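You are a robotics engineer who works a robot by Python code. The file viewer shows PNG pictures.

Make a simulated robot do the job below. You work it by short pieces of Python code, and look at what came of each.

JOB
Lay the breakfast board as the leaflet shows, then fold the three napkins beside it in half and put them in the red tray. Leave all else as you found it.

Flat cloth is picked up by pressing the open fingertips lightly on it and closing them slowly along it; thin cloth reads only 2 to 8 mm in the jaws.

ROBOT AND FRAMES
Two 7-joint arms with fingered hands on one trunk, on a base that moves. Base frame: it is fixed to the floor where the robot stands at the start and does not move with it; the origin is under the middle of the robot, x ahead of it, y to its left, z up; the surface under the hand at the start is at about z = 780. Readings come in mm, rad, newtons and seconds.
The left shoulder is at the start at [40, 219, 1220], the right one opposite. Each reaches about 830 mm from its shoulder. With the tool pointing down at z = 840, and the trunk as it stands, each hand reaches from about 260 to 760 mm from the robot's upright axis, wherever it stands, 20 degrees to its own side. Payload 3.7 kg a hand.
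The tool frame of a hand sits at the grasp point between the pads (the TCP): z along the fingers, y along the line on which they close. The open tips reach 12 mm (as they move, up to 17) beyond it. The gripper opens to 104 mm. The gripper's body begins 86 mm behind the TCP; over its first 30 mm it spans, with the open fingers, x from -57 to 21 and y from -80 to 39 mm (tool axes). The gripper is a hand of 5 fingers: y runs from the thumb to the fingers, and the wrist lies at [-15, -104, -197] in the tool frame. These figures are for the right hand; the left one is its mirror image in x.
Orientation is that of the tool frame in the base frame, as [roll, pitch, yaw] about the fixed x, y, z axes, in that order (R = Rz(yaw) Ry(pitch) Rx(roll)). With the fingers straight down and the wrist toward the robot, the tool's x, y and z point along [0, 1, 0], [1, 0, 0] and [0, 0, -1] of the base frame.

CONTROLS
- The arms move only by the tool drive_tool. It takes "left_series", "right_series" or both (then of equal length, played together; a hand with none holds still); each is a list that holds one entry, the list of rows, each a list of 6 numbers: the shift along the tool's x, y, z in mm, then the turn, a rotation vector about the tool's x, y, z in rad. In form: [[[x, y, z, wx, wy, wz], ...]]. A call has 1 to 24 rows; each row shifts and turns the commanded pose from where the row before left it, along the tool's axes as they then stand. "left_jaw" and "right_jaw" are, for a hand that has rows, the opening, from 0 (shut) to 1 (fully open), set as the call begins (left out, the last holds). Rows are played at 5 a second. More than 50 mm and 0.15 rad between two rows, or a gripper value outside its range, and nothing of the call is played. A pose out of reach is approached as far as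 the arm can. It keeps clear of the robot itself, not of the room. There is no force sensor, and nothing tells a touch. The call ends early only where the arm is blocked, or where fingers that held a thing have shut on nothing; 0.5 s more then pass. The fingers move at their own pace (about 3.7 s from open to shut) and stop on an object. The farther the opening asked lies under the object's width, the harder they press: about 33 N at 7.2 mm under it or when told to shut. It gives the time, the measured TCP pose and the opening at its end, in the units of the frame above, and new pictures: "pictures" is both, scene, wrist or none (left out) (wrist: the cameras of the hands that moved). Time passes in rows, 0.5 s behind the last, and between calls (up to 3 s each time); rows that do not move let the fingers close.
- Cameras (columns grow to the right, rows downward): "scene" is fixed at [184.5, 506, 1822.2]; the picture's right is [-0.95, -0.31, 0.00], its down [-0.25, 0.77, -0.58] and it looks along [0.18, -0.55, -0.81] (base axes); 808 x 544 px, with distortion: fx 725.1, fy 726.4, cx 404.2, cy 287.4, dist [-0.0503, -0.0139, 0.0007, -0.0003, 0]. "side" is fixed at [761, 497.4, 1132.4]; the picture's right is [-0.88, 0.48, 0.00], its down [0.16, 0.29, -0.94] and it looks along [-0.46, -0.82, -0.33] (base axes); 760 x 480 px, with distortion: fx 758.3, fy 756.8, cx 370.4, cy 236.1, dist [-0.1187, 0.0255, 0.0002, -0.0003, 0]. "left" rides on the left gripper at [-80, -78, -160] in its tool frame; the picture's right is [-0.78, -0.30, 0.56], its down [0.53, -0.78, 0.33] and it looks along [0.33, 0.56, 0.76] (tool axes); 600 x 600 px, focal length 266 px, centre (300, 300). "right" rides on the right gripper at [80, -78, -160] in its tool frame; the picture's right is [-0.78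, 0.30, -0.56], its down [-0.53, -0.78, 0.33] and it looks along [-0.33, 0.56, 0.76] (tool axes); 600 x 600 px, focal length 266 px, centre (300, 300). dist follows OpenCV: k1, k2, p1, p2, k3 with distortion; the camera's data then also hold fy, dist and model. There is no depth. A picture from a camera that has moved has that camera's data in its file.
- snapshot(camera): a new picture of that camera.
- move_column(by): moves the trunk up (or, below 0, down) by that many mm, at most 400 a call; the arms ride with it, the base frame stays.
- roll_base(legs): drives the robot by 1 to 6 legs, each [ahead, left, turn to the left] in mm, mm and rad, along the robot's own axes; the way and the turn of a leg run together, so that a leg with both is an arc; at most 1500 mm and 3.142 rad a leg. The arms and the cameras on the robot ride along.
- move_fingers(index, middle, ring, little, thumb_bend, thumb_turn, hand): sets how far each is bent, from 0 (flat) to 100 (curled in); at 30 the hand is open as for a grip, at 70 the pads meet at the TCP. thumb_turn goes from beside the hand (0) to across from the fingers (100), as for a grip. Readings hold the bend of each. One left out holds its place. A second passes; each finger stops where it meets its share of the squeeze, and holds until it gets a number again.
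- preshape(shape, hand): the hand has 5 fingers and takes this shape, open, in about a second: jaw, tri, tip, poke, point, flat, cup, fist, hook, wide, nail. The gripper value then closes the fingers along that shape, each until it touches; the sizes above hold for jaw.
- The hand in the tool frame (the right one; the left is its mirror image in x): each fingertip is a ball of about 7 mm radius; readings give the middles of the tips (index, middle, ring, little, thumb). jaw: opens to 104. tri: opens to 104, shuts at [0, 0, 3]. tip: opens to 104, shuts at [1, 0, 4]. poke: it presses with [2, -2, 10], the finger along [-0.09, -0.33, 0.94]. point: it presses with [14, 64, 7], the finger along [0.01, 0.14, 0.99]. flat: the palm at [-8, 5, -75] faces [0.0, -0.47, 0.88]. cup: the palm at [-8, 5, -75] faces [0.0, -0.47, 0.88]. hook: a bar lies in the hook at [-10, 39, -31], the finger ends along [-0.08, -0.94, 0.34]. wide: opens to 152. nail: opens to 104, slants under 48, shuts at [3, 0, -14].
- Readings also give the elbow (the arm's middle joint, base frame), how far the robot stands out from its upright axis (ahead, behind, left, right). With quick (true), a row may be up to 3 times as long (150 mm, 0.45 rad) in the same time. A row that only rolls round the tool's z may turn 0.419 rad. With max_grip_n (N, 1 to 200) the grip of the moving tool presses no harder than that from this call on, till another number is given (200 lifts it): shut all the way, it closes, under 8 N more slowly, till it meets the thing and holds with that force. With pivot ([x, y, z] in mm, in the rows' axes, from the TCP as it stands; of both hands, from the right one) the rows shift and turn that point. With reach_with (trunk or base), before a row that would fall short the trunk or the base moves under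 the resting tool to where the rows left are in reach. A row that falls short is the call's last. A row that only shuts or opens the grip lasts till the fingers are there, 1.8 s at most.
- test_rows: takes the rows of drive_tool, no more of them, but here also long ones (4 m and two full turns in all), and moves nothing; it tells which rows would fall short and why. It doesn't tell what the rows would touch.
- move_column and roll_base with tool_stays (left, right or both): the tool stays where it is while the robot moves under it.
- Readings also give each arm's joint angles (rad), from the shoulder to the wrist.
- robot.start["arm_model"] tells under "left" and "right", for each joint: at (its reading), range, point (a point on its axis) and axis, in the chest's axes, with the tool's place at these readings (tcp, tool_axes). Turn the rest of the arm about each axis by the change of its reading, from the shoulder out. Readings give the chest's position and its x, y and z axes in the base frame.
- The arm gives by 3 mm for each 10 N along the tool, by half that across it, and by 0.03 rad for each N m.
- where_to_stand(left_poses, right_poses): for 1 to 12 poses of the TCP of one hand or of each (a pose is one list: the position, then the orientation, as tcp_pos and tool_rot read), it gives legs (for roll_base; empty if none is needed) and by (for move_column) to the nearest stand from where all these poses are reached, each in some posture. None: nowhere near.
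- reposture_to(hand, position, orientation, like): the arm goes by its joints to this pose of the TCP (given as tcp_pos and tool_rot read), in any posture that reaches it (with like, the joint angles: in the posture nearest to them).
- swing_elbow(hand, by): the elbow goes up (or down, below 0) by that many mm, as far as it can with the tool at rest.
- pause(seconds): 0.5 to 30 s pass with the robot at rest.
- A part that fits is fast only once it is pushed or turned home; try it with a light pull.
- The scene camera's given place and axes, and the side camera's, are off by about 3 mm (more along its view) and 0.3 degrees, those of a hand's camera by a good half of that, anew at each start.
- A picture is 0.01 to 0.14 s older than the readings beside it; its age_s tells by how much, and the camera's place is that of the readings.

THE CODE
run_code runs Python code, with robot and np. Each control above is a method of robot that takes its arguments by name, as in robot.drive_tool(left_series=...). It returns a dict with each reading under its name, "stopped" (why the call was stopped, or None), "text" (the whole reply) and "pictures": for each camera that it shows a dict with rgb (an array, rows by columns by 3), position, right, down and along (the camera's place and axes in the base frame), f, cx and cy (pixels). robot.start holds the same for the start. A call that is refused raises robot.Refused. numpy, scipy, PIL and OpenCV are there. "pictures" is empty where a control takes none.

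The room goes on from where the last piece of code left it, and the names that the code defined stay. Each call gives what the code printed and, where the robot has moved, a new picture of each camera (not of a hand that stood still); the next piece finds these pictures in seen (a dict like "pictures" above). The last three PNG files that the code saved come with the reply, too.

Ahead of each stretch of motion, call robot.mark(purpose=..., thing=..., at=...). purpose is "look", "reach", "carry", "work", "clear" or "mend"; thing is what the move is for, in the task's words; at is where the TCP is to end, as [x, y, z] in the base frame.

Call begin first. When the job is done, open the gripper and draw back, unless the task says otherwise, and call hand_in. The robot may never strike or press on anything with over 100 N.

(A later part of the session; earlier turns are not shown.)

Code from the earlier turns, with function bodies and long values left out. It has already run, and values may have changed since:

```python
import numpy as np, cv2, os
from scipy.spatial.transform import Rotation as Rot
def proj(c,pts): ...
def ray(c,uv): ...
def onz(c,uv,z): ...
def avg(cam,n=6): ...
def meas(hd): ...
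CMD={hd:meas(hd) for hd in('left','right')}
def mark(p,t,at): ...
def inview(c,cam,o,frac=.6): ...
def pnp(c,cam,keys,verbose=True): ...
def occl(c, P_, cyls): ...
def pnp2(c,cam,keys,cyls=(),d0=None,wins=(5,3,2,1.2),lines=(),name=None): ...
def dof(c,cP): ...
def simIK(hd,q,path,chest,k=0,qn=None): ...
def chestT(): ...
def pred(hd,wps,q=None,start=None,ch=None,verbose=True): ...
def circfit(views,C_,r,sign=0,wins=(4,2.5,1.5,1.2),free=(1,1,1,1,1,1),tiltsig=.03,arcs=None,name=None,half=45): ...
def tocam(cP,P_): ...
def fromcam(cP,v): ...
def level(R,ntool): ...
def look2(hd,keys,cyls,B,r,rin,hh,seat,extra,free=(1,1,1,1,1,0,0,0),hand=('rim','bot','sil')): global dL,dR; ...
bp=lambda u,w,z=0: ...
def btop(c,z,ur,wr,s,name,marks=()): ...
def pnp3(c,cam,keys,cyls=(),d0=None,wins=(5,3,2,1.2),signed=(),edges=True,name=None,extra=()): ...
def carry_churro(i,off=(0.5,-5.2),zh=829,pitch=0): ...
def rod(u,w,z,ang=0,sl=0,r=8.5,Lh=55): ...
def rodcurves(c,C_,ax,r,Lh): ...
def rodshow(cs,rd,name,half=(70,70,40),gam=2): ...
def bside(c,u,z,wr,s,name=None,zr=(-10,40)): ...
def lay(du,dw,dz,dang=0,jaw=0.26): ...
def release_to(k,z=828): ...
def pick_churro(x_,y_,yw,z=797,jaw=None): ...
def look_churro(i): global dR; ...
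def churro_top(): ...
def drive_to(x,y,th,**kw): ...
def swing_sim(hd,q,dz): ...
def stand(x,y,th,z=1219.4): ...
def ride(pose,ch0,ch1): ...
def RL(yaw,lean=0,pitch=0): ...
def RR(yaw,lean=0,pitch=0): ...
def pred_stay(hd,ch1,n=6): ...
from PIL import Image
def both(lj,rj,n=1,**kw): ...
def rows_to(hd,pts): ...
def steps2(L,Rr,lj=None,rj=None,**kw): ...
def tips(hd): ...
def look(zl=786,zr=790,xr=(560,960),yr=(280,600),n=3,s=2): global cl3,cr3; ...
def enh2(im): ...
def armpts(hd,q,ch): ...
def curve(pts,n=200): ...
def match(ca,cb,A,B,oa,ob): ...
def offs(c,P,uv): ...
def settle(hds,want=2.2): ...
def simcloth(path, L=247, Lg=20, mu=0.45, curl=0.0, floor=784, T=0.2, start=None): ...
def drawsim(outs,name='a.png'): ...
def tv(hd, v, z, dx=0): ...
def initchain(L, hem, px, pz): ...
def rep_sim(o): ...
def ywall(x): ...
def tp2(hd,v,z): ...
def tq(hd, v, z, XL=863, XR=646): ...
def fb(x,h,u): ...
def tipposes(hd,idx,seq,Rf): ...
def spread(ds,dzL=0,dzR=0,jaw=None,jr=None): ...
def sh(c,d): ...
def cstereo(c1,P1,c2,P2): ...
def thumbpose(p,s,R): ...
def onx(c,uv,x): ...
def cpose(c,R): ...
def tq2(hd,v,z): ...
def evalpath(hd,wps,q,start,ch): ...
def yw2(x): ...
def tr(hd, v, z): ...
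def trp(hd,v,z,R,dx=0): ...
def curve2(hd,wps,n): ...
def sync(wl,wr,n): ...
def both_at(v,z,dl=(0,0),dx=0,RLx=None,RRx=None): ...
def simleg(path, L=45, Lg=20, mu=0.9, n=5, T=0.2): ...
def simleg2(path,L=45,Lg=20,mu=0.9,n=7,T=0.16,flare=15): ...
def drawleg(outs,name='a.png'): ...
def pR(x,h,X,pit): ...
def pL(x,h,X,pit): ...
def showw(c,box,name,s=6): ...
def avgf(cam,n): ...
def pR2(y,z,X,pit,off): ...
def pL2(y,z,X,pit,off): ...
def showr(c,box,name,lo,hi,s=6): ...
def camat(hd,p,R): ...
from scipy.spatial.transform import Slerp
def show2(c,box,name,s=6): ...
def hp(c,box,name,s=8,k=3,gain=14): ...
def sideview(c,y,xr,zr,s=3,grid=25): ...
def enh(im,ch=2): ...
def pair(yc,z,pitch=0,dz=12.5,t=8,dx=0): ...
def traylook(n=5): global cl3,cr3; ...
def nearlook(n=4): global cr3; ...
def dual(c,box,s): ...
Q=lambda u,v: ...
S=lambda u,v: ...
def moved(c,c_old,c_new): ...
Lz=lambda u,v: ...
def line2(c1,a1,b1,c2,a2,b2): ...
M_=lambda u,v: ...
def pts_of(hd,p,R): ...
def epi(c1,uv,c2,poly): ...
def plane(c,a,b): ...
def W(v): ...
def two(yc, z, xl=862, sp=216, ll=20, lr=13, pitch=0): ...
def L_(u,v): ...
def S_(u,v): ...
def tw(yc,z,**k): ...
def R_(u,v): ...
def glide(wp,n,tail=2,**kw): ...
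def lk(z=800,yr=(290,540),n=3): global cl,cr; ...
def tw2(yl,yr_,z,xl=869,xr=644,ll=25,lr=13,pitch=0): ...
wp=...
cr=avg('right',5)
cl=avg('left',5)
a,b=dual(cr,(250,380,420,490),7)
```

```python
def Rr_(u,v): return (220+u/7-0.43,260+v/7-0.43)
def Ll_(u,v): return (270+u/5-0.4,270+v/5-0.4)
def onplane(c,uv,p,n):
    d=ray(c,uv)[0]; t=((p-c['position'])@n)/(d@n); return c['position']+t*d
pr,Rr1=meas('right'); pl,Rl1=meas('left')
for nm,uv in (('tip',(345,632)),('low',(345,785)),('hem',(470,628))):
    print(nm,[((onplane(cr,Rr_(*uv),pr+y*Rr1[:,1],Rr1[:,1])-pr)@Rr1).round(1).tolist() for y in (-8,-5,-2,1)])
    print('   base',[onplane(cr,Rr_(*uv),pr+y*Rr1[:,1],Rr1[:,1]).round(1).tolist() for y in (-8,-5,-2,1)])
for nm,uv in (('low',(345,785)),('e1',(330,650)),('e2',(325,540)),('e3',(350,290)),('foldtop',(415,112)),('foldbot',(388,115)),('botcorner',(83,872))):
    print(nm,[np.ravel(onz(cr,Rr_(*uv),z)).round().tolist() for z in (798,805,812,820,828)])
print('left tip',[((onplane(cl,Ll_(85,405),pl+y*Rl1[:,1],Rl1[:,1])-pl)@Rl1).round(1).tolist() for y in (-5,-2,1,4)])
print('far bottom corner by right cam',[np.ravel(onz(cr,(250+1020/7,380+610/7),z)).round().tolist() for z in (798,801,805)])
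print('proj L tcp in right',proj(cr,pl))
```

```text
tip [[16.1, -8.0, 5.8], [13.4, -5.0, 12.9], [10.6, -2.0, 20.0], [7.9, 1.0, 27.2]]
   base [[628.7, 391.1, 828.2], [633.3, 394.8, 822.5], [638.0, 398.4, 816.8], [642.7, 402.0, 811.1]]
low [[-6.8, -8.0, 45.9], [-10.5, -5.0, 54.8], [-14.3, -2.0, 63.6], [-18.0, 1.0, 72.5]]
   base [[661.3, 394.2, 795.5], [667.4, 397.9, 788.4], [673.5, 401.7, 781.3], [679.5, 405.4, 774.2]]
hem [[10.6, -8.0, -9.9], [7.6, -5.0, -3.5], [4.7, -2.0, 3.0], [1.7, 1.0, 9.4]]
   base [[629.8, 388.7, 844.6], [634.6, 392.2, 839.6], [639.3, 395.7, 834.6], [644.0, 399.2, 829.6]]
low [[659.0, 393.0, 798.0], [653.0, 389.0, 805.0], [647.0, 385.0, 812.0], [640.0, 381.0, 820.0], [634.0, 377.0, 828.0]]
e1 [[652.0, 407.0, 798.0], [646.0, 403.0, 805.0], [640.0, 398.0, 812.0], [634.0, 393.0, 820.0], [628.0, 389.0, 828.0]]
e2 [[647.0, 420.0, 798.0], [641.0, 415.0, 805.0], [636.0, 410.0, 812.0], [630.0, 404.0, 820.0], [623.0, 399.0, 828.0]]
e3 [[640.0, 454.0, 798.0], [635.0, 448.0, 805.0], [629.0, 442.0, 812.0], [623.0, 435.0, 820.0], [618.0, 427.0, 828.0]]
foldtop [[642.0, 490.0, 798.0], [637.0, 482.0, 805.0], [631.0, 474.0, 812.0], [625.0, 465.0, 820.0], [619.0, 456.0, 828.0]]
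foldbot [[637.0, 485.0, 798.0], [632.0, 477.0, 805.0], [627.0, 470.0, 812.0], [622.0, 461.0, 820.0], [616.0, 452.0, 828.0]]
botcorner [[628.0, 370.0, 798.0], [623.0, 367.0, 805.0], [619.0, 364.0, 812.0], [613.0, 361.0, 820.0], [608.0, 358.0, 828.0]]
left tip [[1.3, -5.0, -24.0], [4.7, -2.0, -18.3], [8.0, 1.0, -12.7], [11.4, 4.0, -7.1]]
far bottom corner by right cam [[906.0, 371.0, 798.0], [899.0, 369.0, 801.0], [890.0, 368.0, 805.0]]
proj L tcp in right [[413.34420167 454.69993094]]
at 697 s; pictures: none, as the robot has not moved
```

```python
def Rc_(u,v): return (250+u/7-0.43,380+v/7-0.43)
# left boundary polyline
g=cl['rgb'].astype(int)
poly=[]
for v in range(120,335,12):
    row=g[v,300:520]; w=np.where(row[:,2]>175)[0]
    # first long white run
    for u in w:
        if (row[u:u+25,2]>175).all(): poly.append((300+u-0.5,v)); break
print(poly)
# right cam shifted into left-told frame: use the far bottom corner / tray as reference
for dy in (8,11):
    c2=dict(cr); c2['position']=np.array(cr['position'])-np.array([2,dy,5])
    print('dy',dy)
    for uv in [(590,135),(620,200),(700,275),(780,322),(860,345),(950,355),(1035,372)]:
        b=epi(c2,Rc_(*uv),cl,poly); print(uv,b[0],b[1])
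a,b=dual(cl,(330,60,600,340),3); 
g=cl['rgb'][60:340,330:600].astype(float); e=np.clip((g.min(2)-240)/15,0,1)*255
Image.fromarray(np.hstack([a,np.repeat(np.array(Image.fromarray(e.astype(np.uint8)).resize((810,840),Image.BICUBIC))[...,None],3,2)])).save('a.png')
```

```text
[(np.float64(299.5), 120), (np.float64(299.5), 132), (np.float64(299.5), 144), (np.float64(299.5), 156), (np.float64(299.5), 168), (np.float64(303.5), 180), (np.float64(313.5), 192), (np.float64(401.5), 204), (np.float64(393.5), 216), (np.float64(385.5), 228), (np.float64(377.5), 240), (np.float64(370.5), 252), (np.float64(363.5), 264), (np.float64(356.5), 276), (np.float64(349.5), 288), (np.float64(340.5), 300), (np.float64(332.5), 312), (np.float64(321.5), 324)]
dy 8
(590, 135) 68.6 [745.2 376.2 818.5]
(620, 200) 52.9 [748.9 371.8 817.4]
(700, 275) 30.1 [753.2 368.2 821.5]
(780, 322) 12.4 [755.6 366.9 827.6]
(860, 345) 0.0 [758.9 367.8 834.3]
(950, 355) 0.0 [778.4 371.8 837.7]
(1035, 372) 0.0 [804.4 376.6 838.9]
dy 11
(590, 135) 64.6 [746.1 374.3 817. ]
(620, 200) 49.099999999999994 [749.8 369.9 815.9]
(700, 275) 26.6 [754.1 366.3 820.1]
(780, 322) 9.0 [756.5 365.  826.2]
(860, 345) 0.0 [764.2 366.3 831.6]
(950, 355) 0.0 [784.9 370.7 834.8]
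(1035, 372) 0.0 [810.6 375.3 836.4]
at 697 s; pictures: a.png
```

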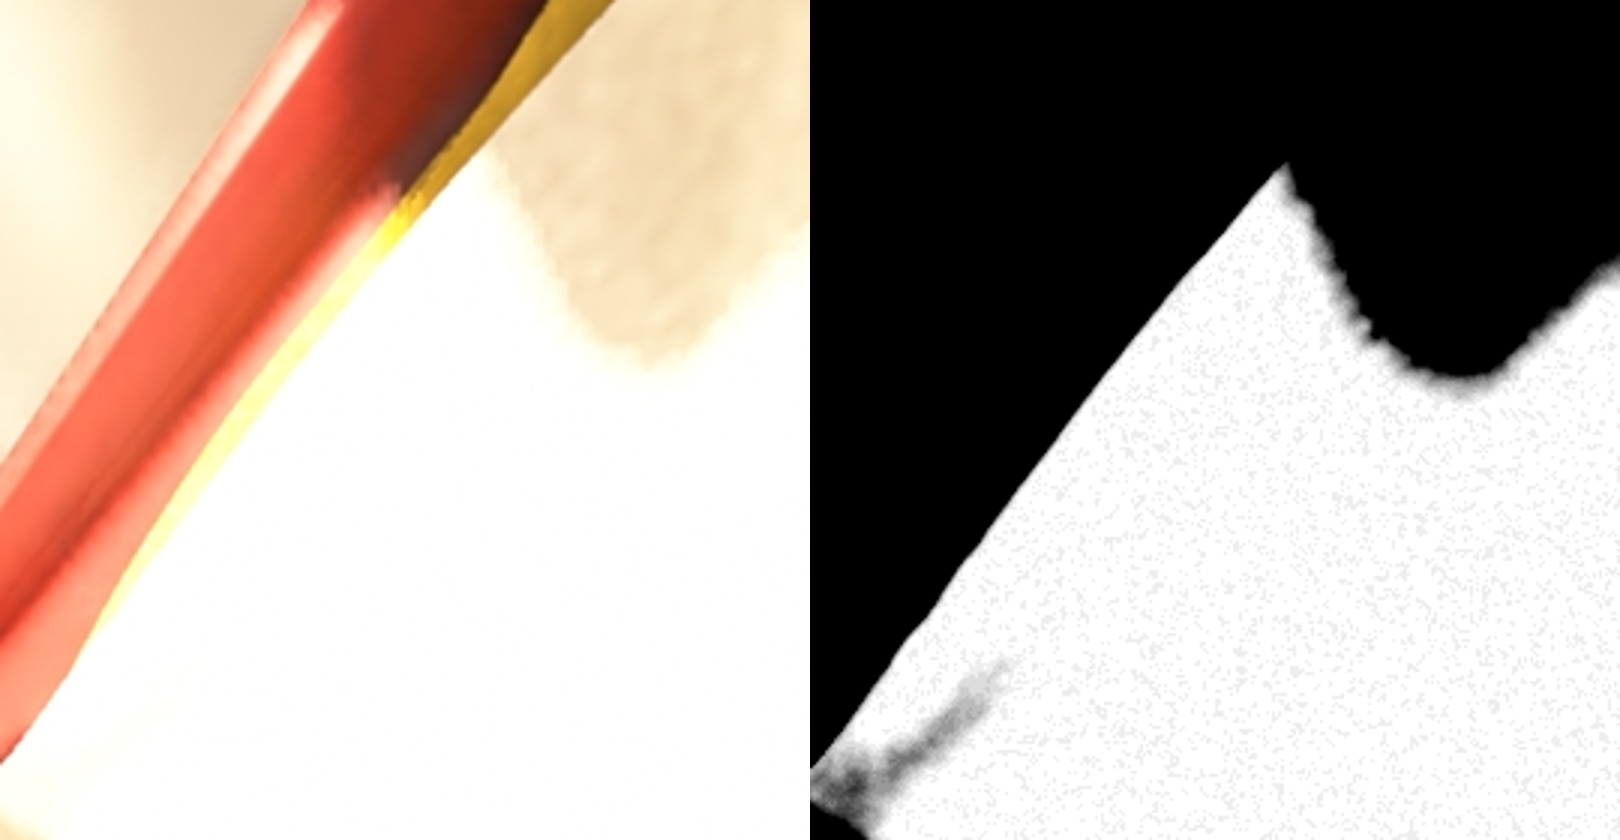

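```python
wp=[tw2(373.5,394.5,825,ll=26,lr=15,pitch=-9),tw2(370,393,815,xl=869,xr=643,ll=26,lr=15,pitch=-10)]
mark('work','white napkin',wp[-1][0][0])
r=glide(wp,6,tail=1)
lk(n=4)
a,b=dual(cr,(200,250,430,500),4); Image.fromarray(np.hstack([a,b])).save('c.png')
print(tips('left')[[0,4]],tips('right')[[0,4]])
```

```text
left t 698.3 pos [868.7 370.1 815.3] err [-0.3  0.1  0.3] [-0.004  0.002 -0.002] w 0.0 q [1.196, -0.009, -1.48, 0.478, 1.611, -0.693, -1.318] stop None
right t 698.3 pos [641.9 393.5 820.3] err [-1.1  0.5  0.3] [0.005 0.005 0.   ] w 0.0 q [0.723, 0.541, -1.121, 1.625, 1.381, -0.806, -1.033] stop None
left tool [[-1.6, 4.4, 5.0], [2.1, -6.9, 2.5]] base [[869.3, 366.6, 809.5], [872.1, 377.0, 815.1]]
right tool [[2.4, 3.0, 4.1], [-1.2, -7.8, 3.7]] base [[640.8, 397.4, 816.4], [643.6, 386.3, 815.6]]
[[869.25301862 366.55930685 809.46239241]
 [872.06205803 376.95025734 815.09865406]] [[640.82179132 397.35853605 816.36056278]
 [643.62266848 386.34078451 815.63651988]]
at 698 s; pictures: scene, right, left, side, a.png, b.png, c.png
```

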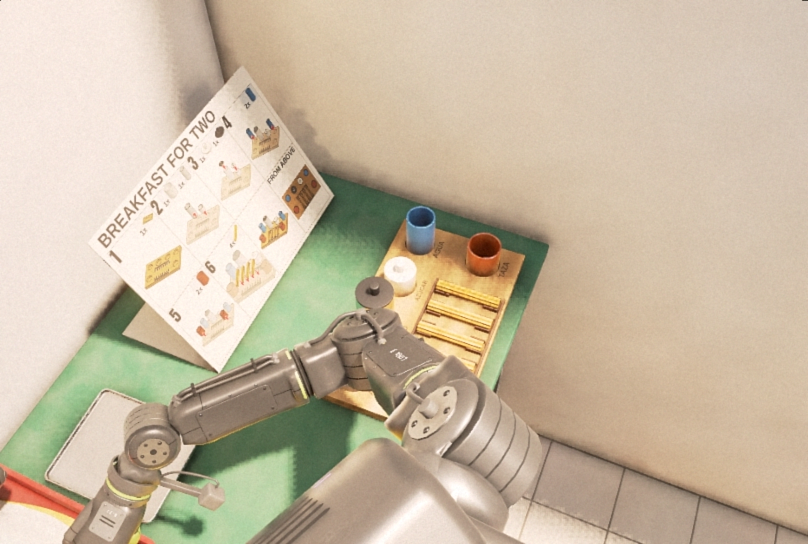

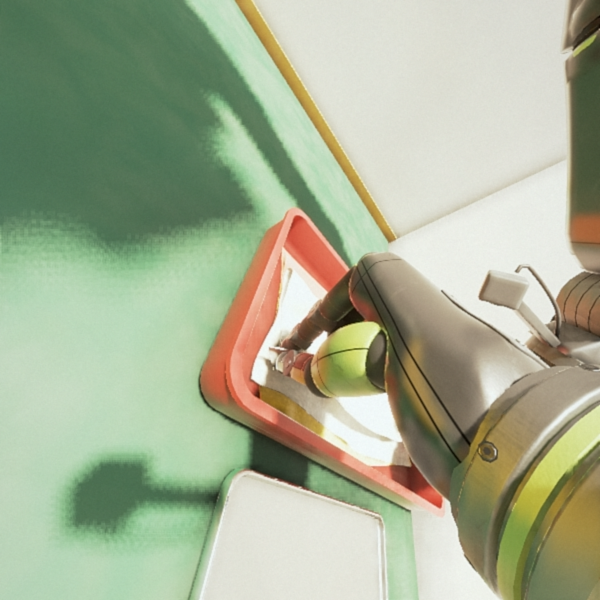

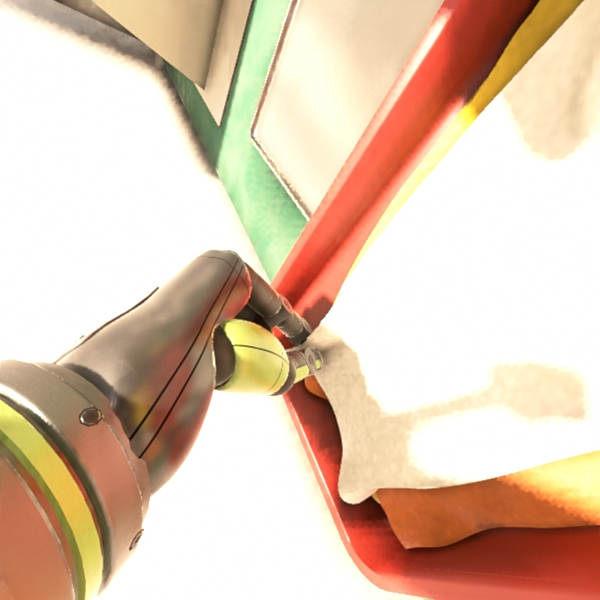

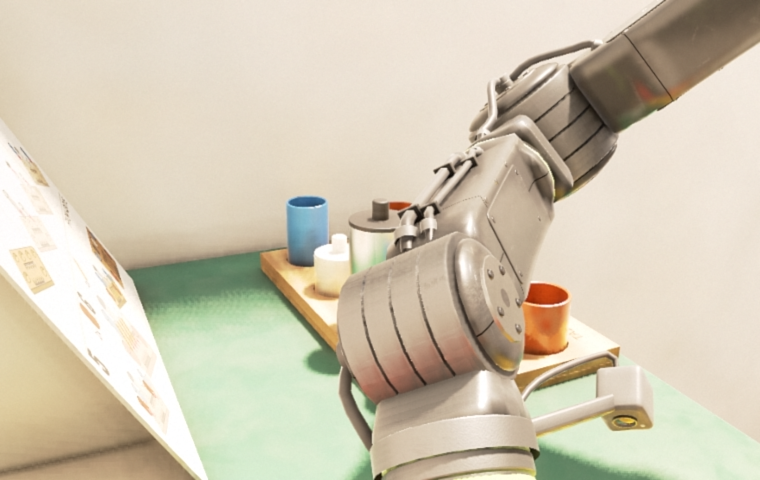

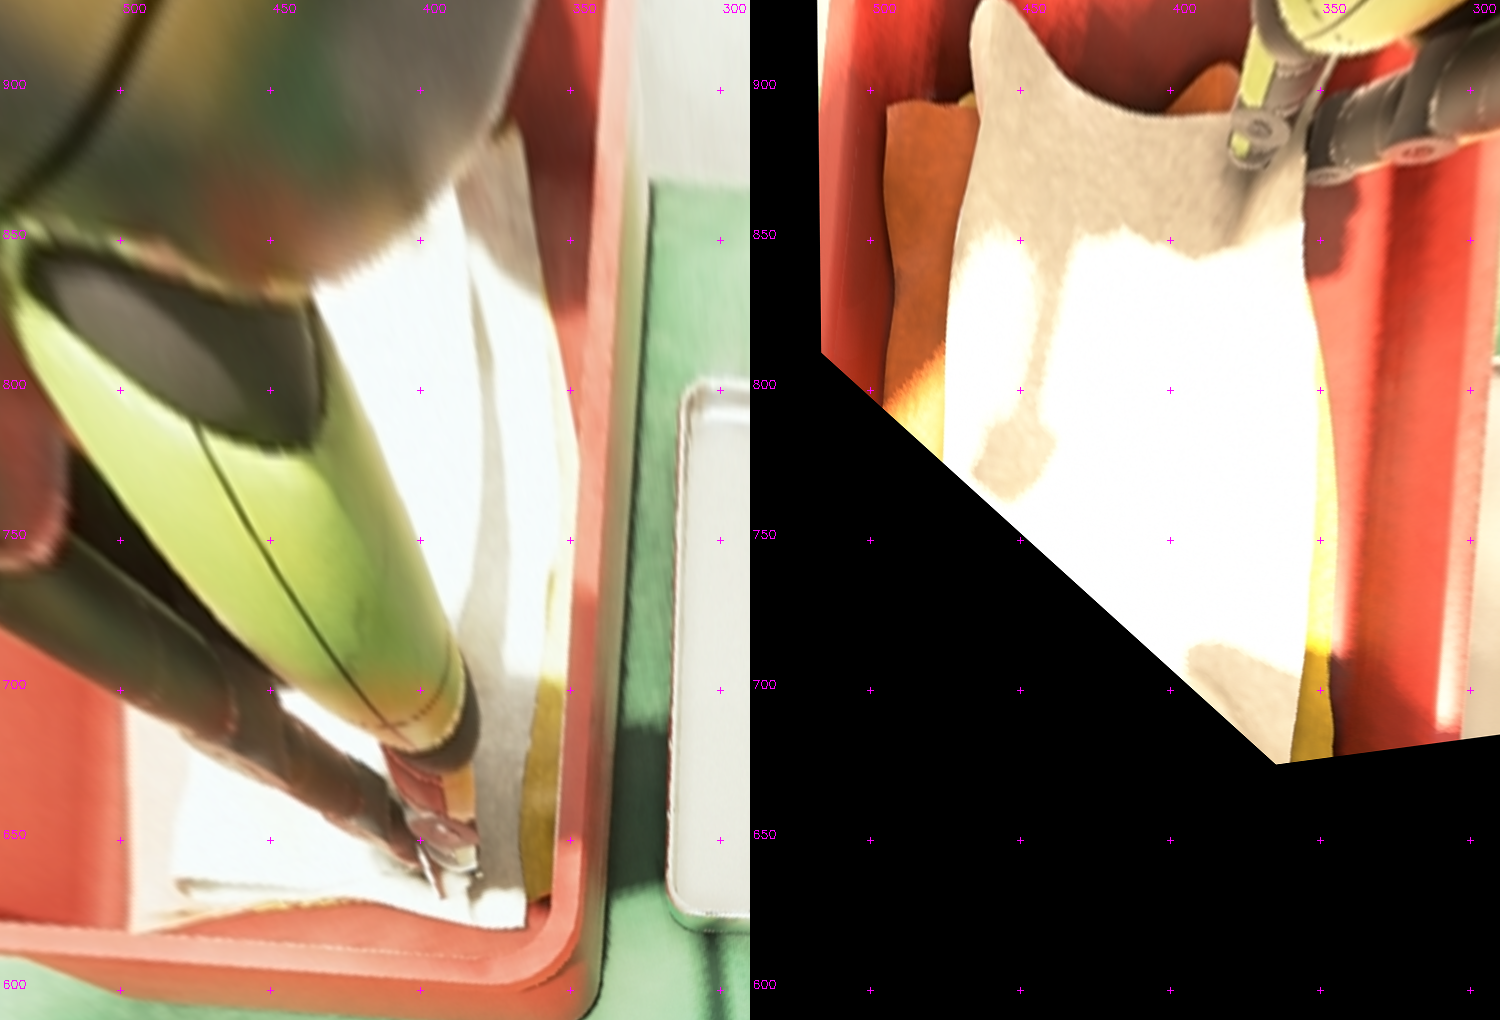

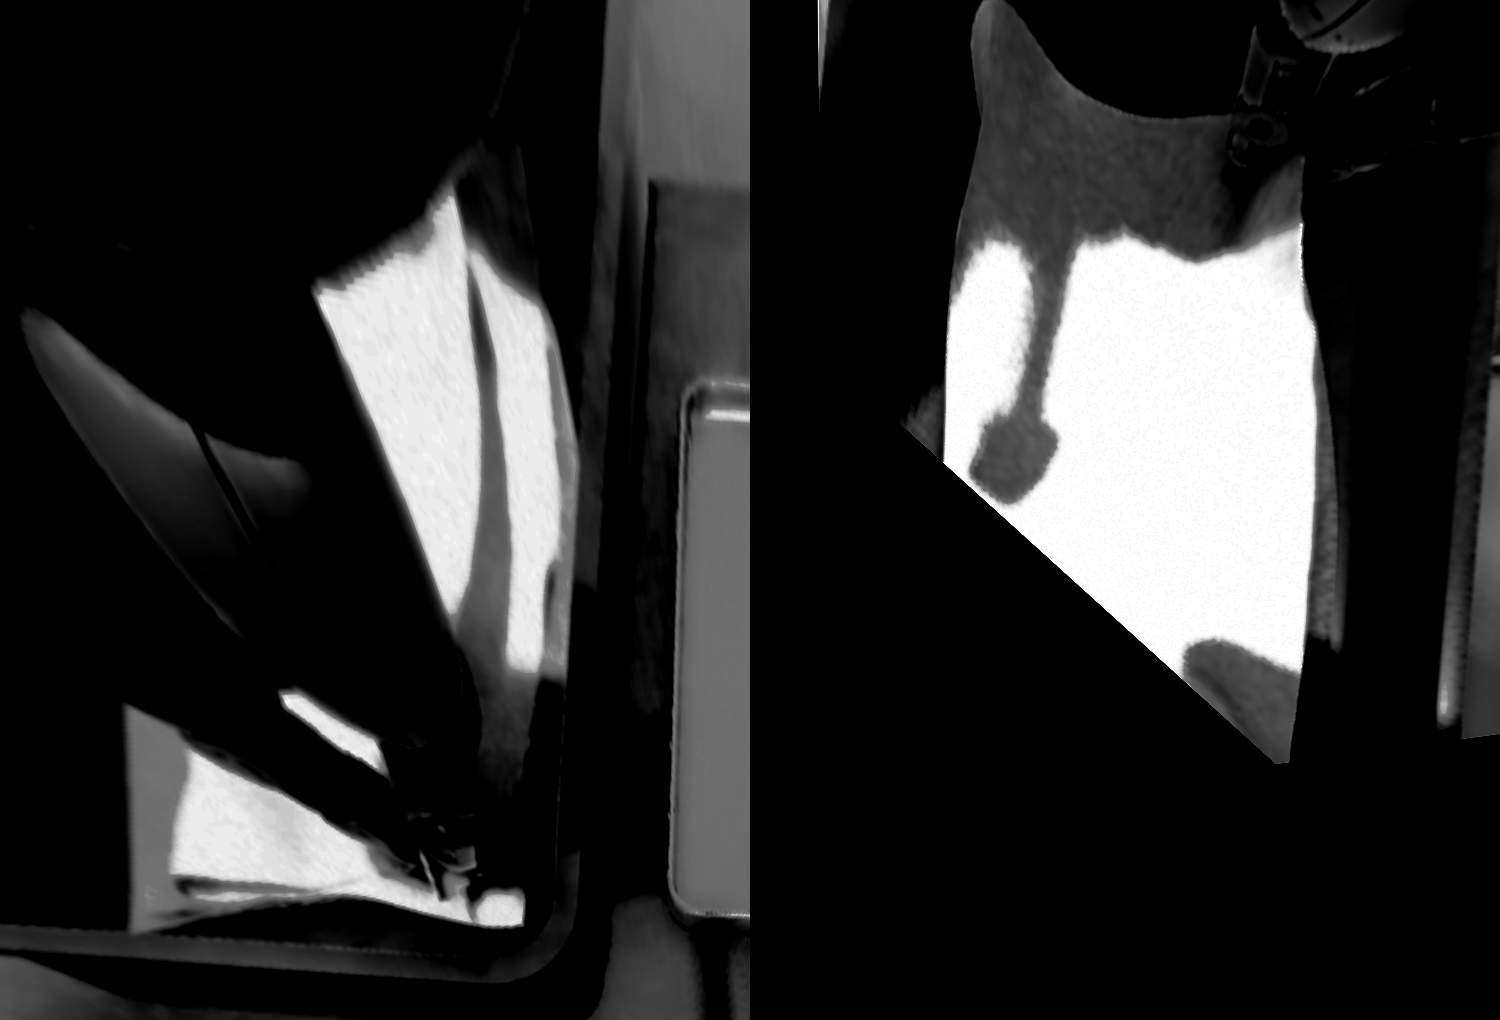

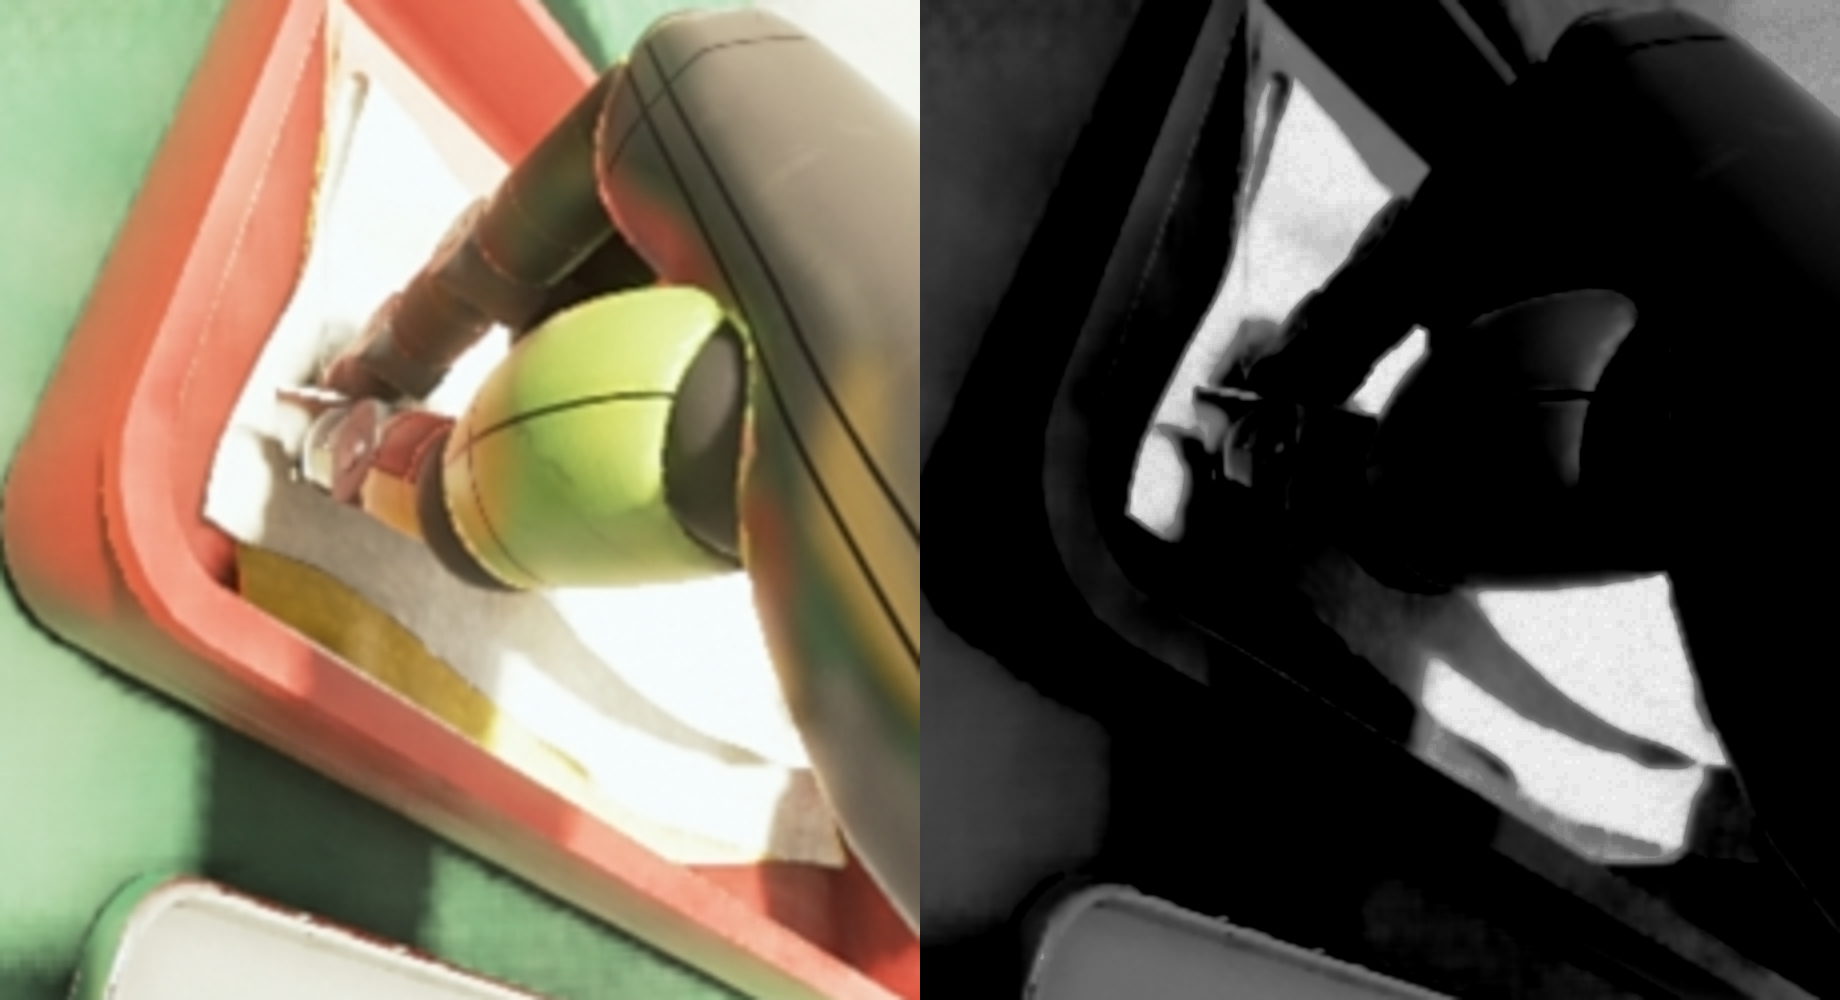

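```python
pl,Rl1=CMD['left']; pr,Rr1=CMD['right']
offs=[(0,0),(0,0),(-1,0),(-2,1),(-5,4),(-10,10),(-15,18),(-19,30),(-19,48)]
Lp=[pl+np.array([0,a,b]) for a,b in offs]; Rp=[pr+np.array([0,a,b]) for a,b in offs]
LE=np.array([840,405,960.]); RE=np.array([640,430,965.])
u=[0.2,0.42,0.65,0.85,0.97,1]
sl=Slerp([0,1],Rot.from_matrix([Rl1,RL(-93,22,0)])); sr=Slerp([0,1],Rot.from_matrix([Rr1,RR(87,13,0)]))
l0=Lp[-1].copy(); r0=Rp[-1].copy()
for t in u:
    w=np.array([t**1.4,t**1.4,t])
    Lp.append((tuple(l0+(LE-l0)*w),sl(t).as_matrix())); Rp.append((tuple(r0+(RE-r0)*w),sr(t).as_matrix()))
mark('clear','white napkin',LE)
r=steps2(Lp,Rp,lj=0.2,rj=0.2)
lk(n=4)
```

```text
left t 703.1 pos [839.9 405.7 960.1] err [-0.1  0.7  0.1] [-0.001  0.002 -0.001] w 20.2 q [1.401, 0.398, -1.496, 1.148, 1.662, -0.806, -0.948] stop None
right t 703.1 pos [639.8 429.7 965.3] err [-0.2 -0.3  0.3] [-0.     0.007 -0.003] w 21.8 q [1.063, 0.422, -1.126, 1.819, 1.267, -1.206, -0.525] stop None
at 703 s; pictures: scene, right, left, side, a.png, b.png
```

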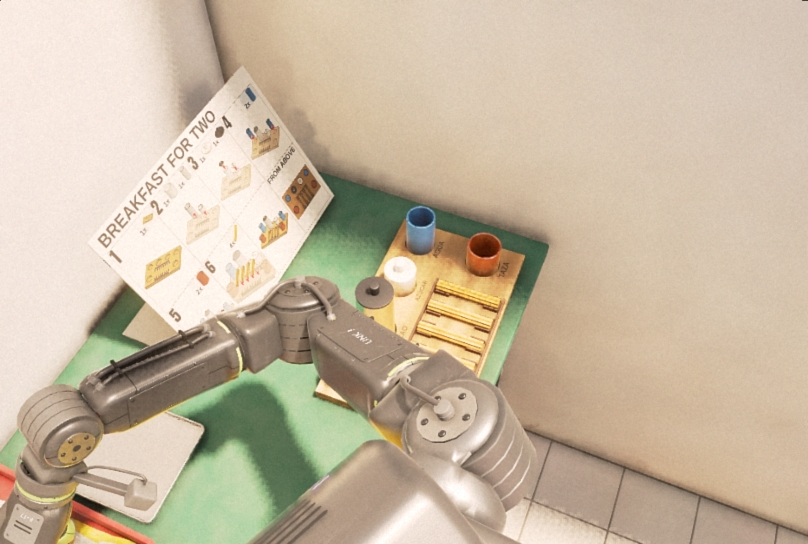

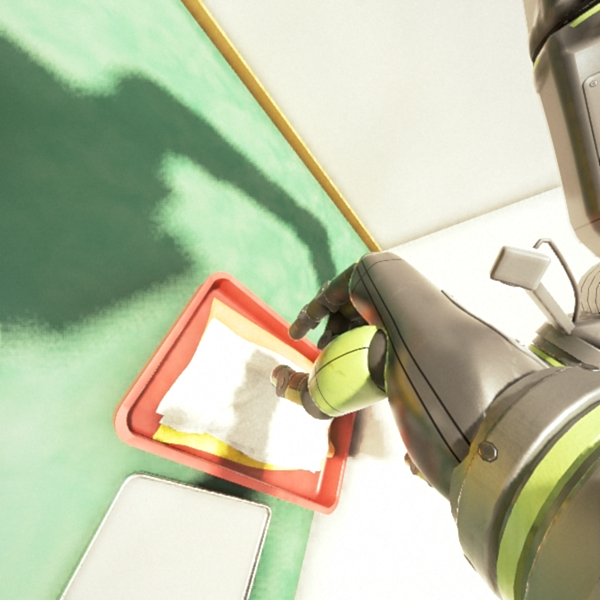

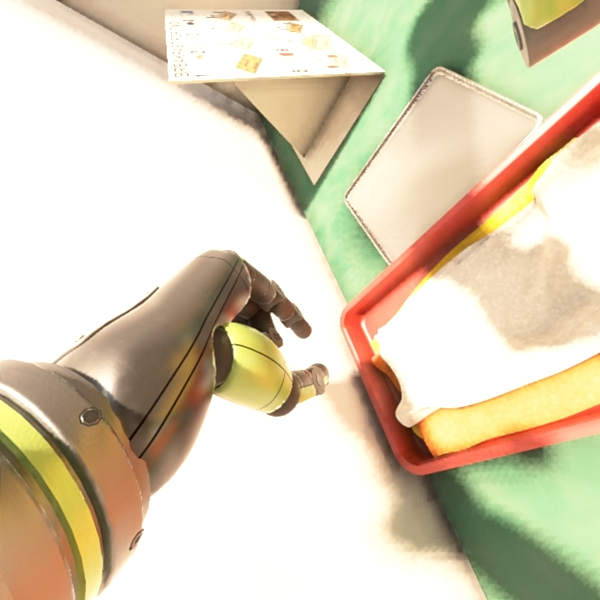

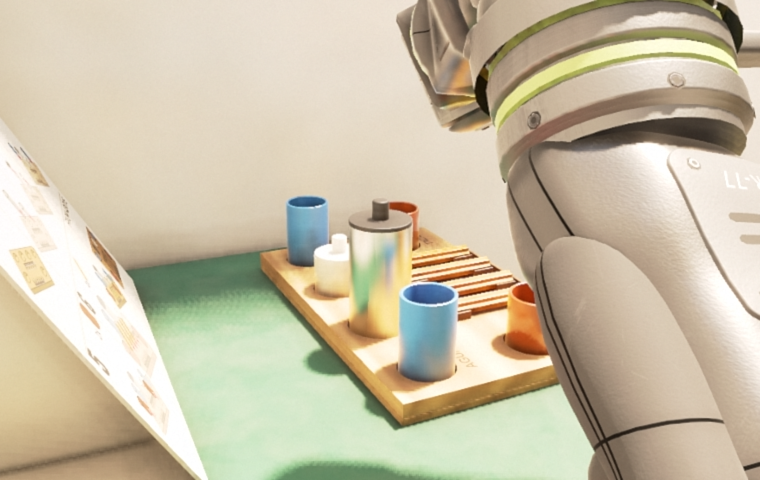

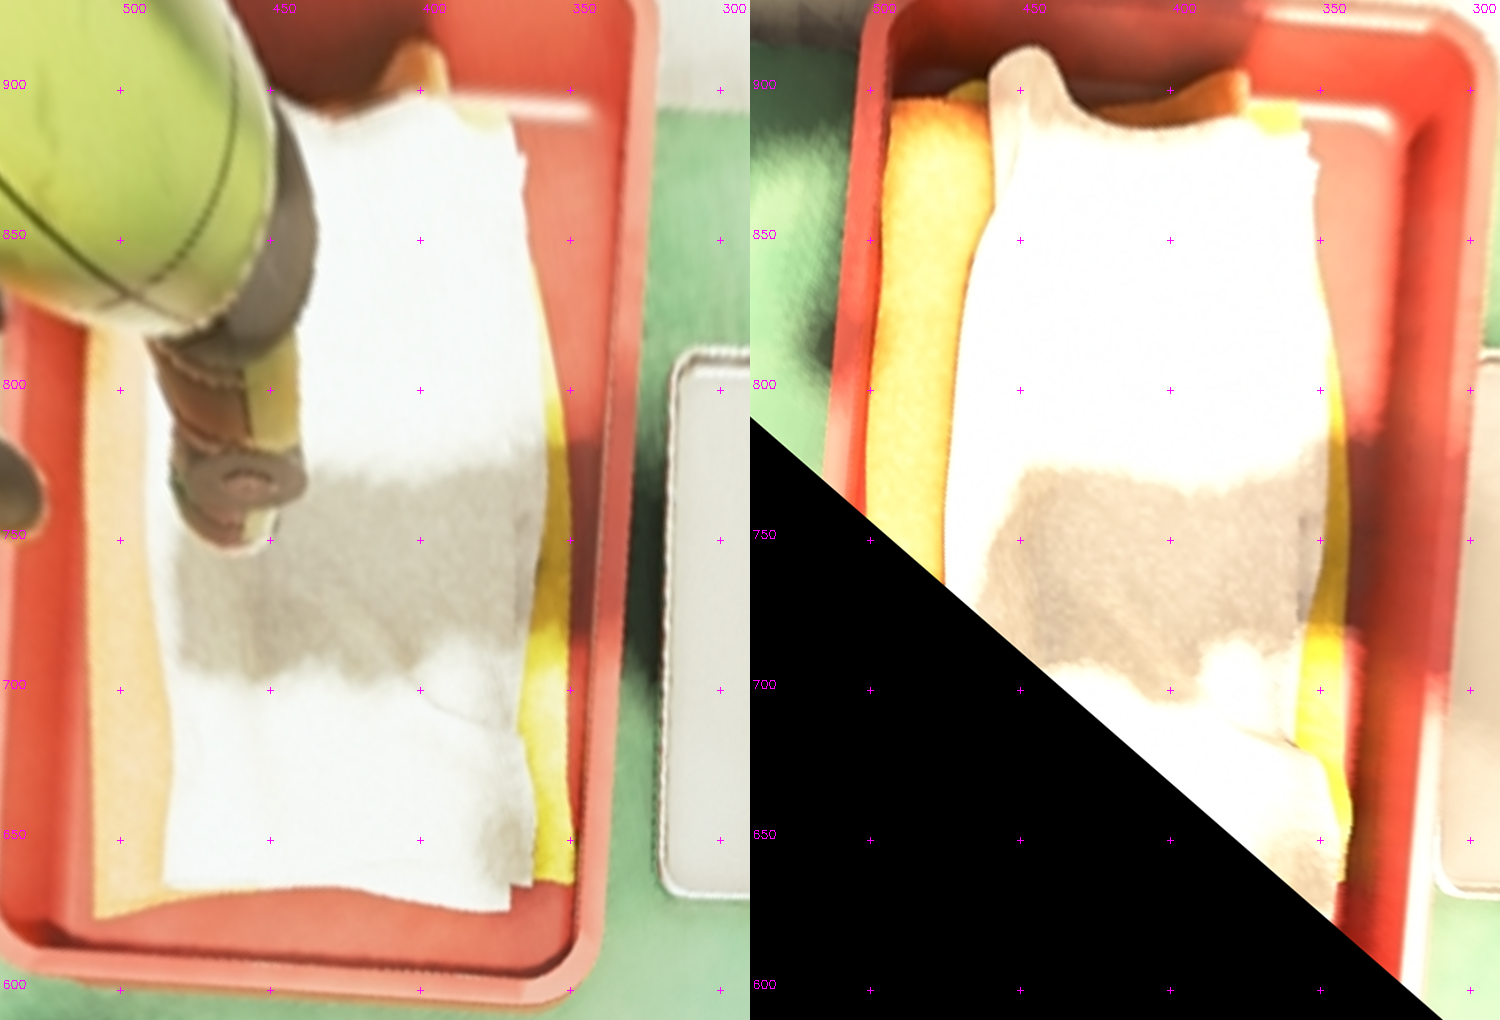

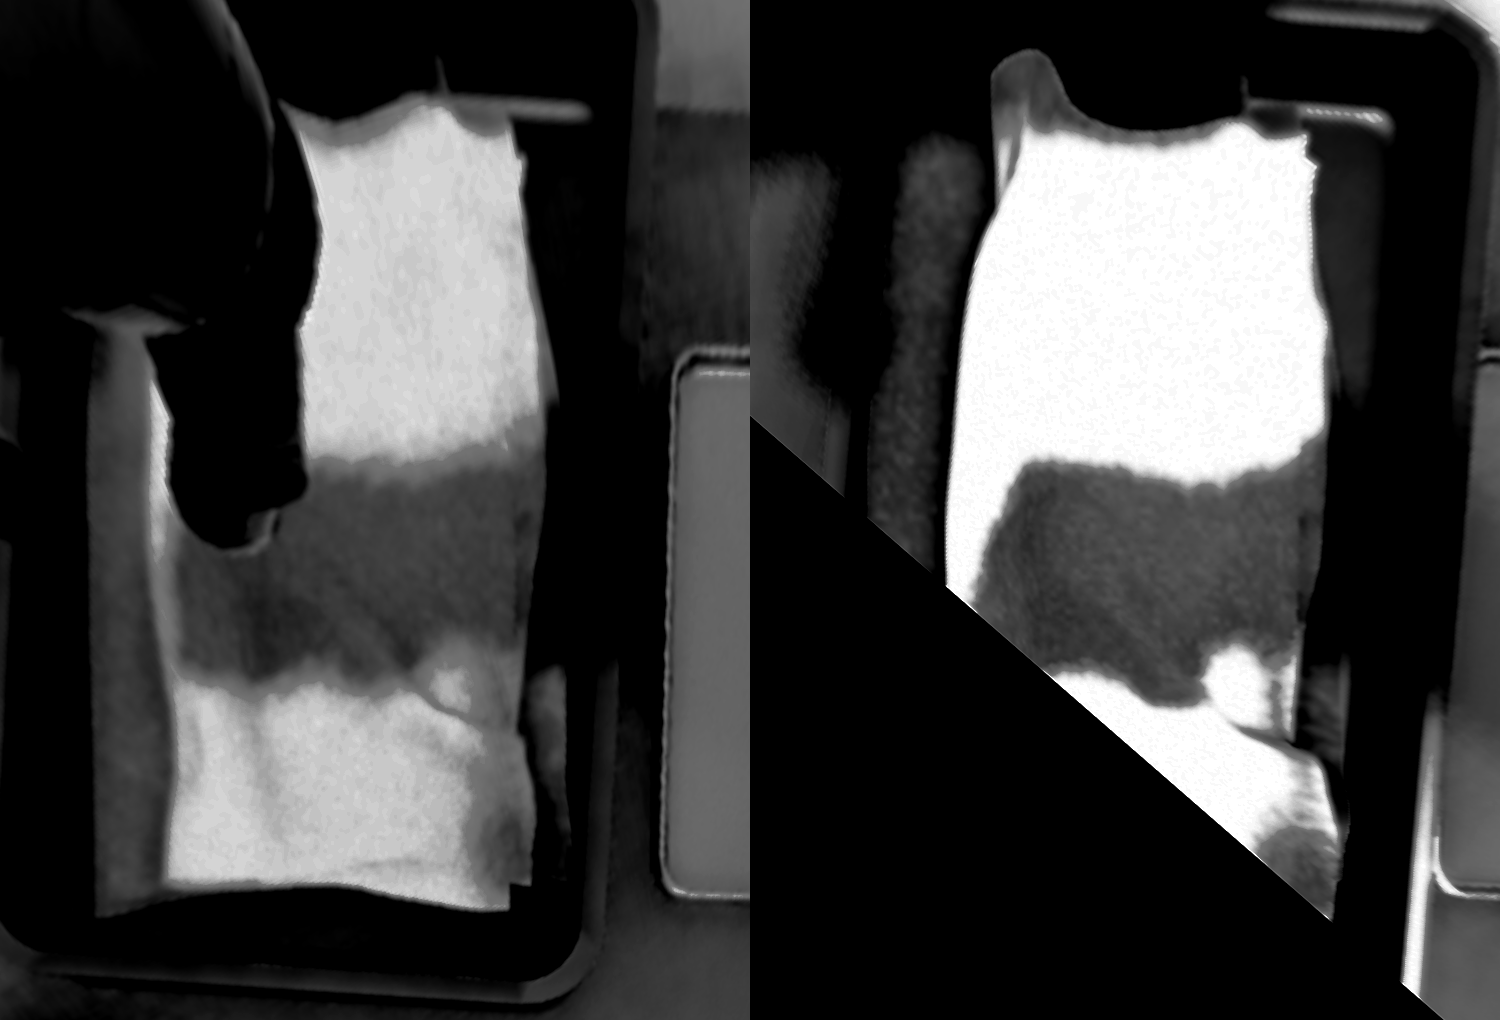

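```python
cl=avg('left',6); cr=avg('right',6)
a,b=dual(cl,(340,320,490,480),6); Image.fromarray(np.hstack([a,b])).save('a.png')
a,b=dual(cr,(130,270,360,500),4); Image.fromarray(np.hstack([a,b])).save('b.png')
print(cl['position'],cr['position'])
```

```text
[ 710.1  490.1 1079. ] [ 522.9  358.6 1103.8]
at 703 s; pictures: a.png, b.png
```

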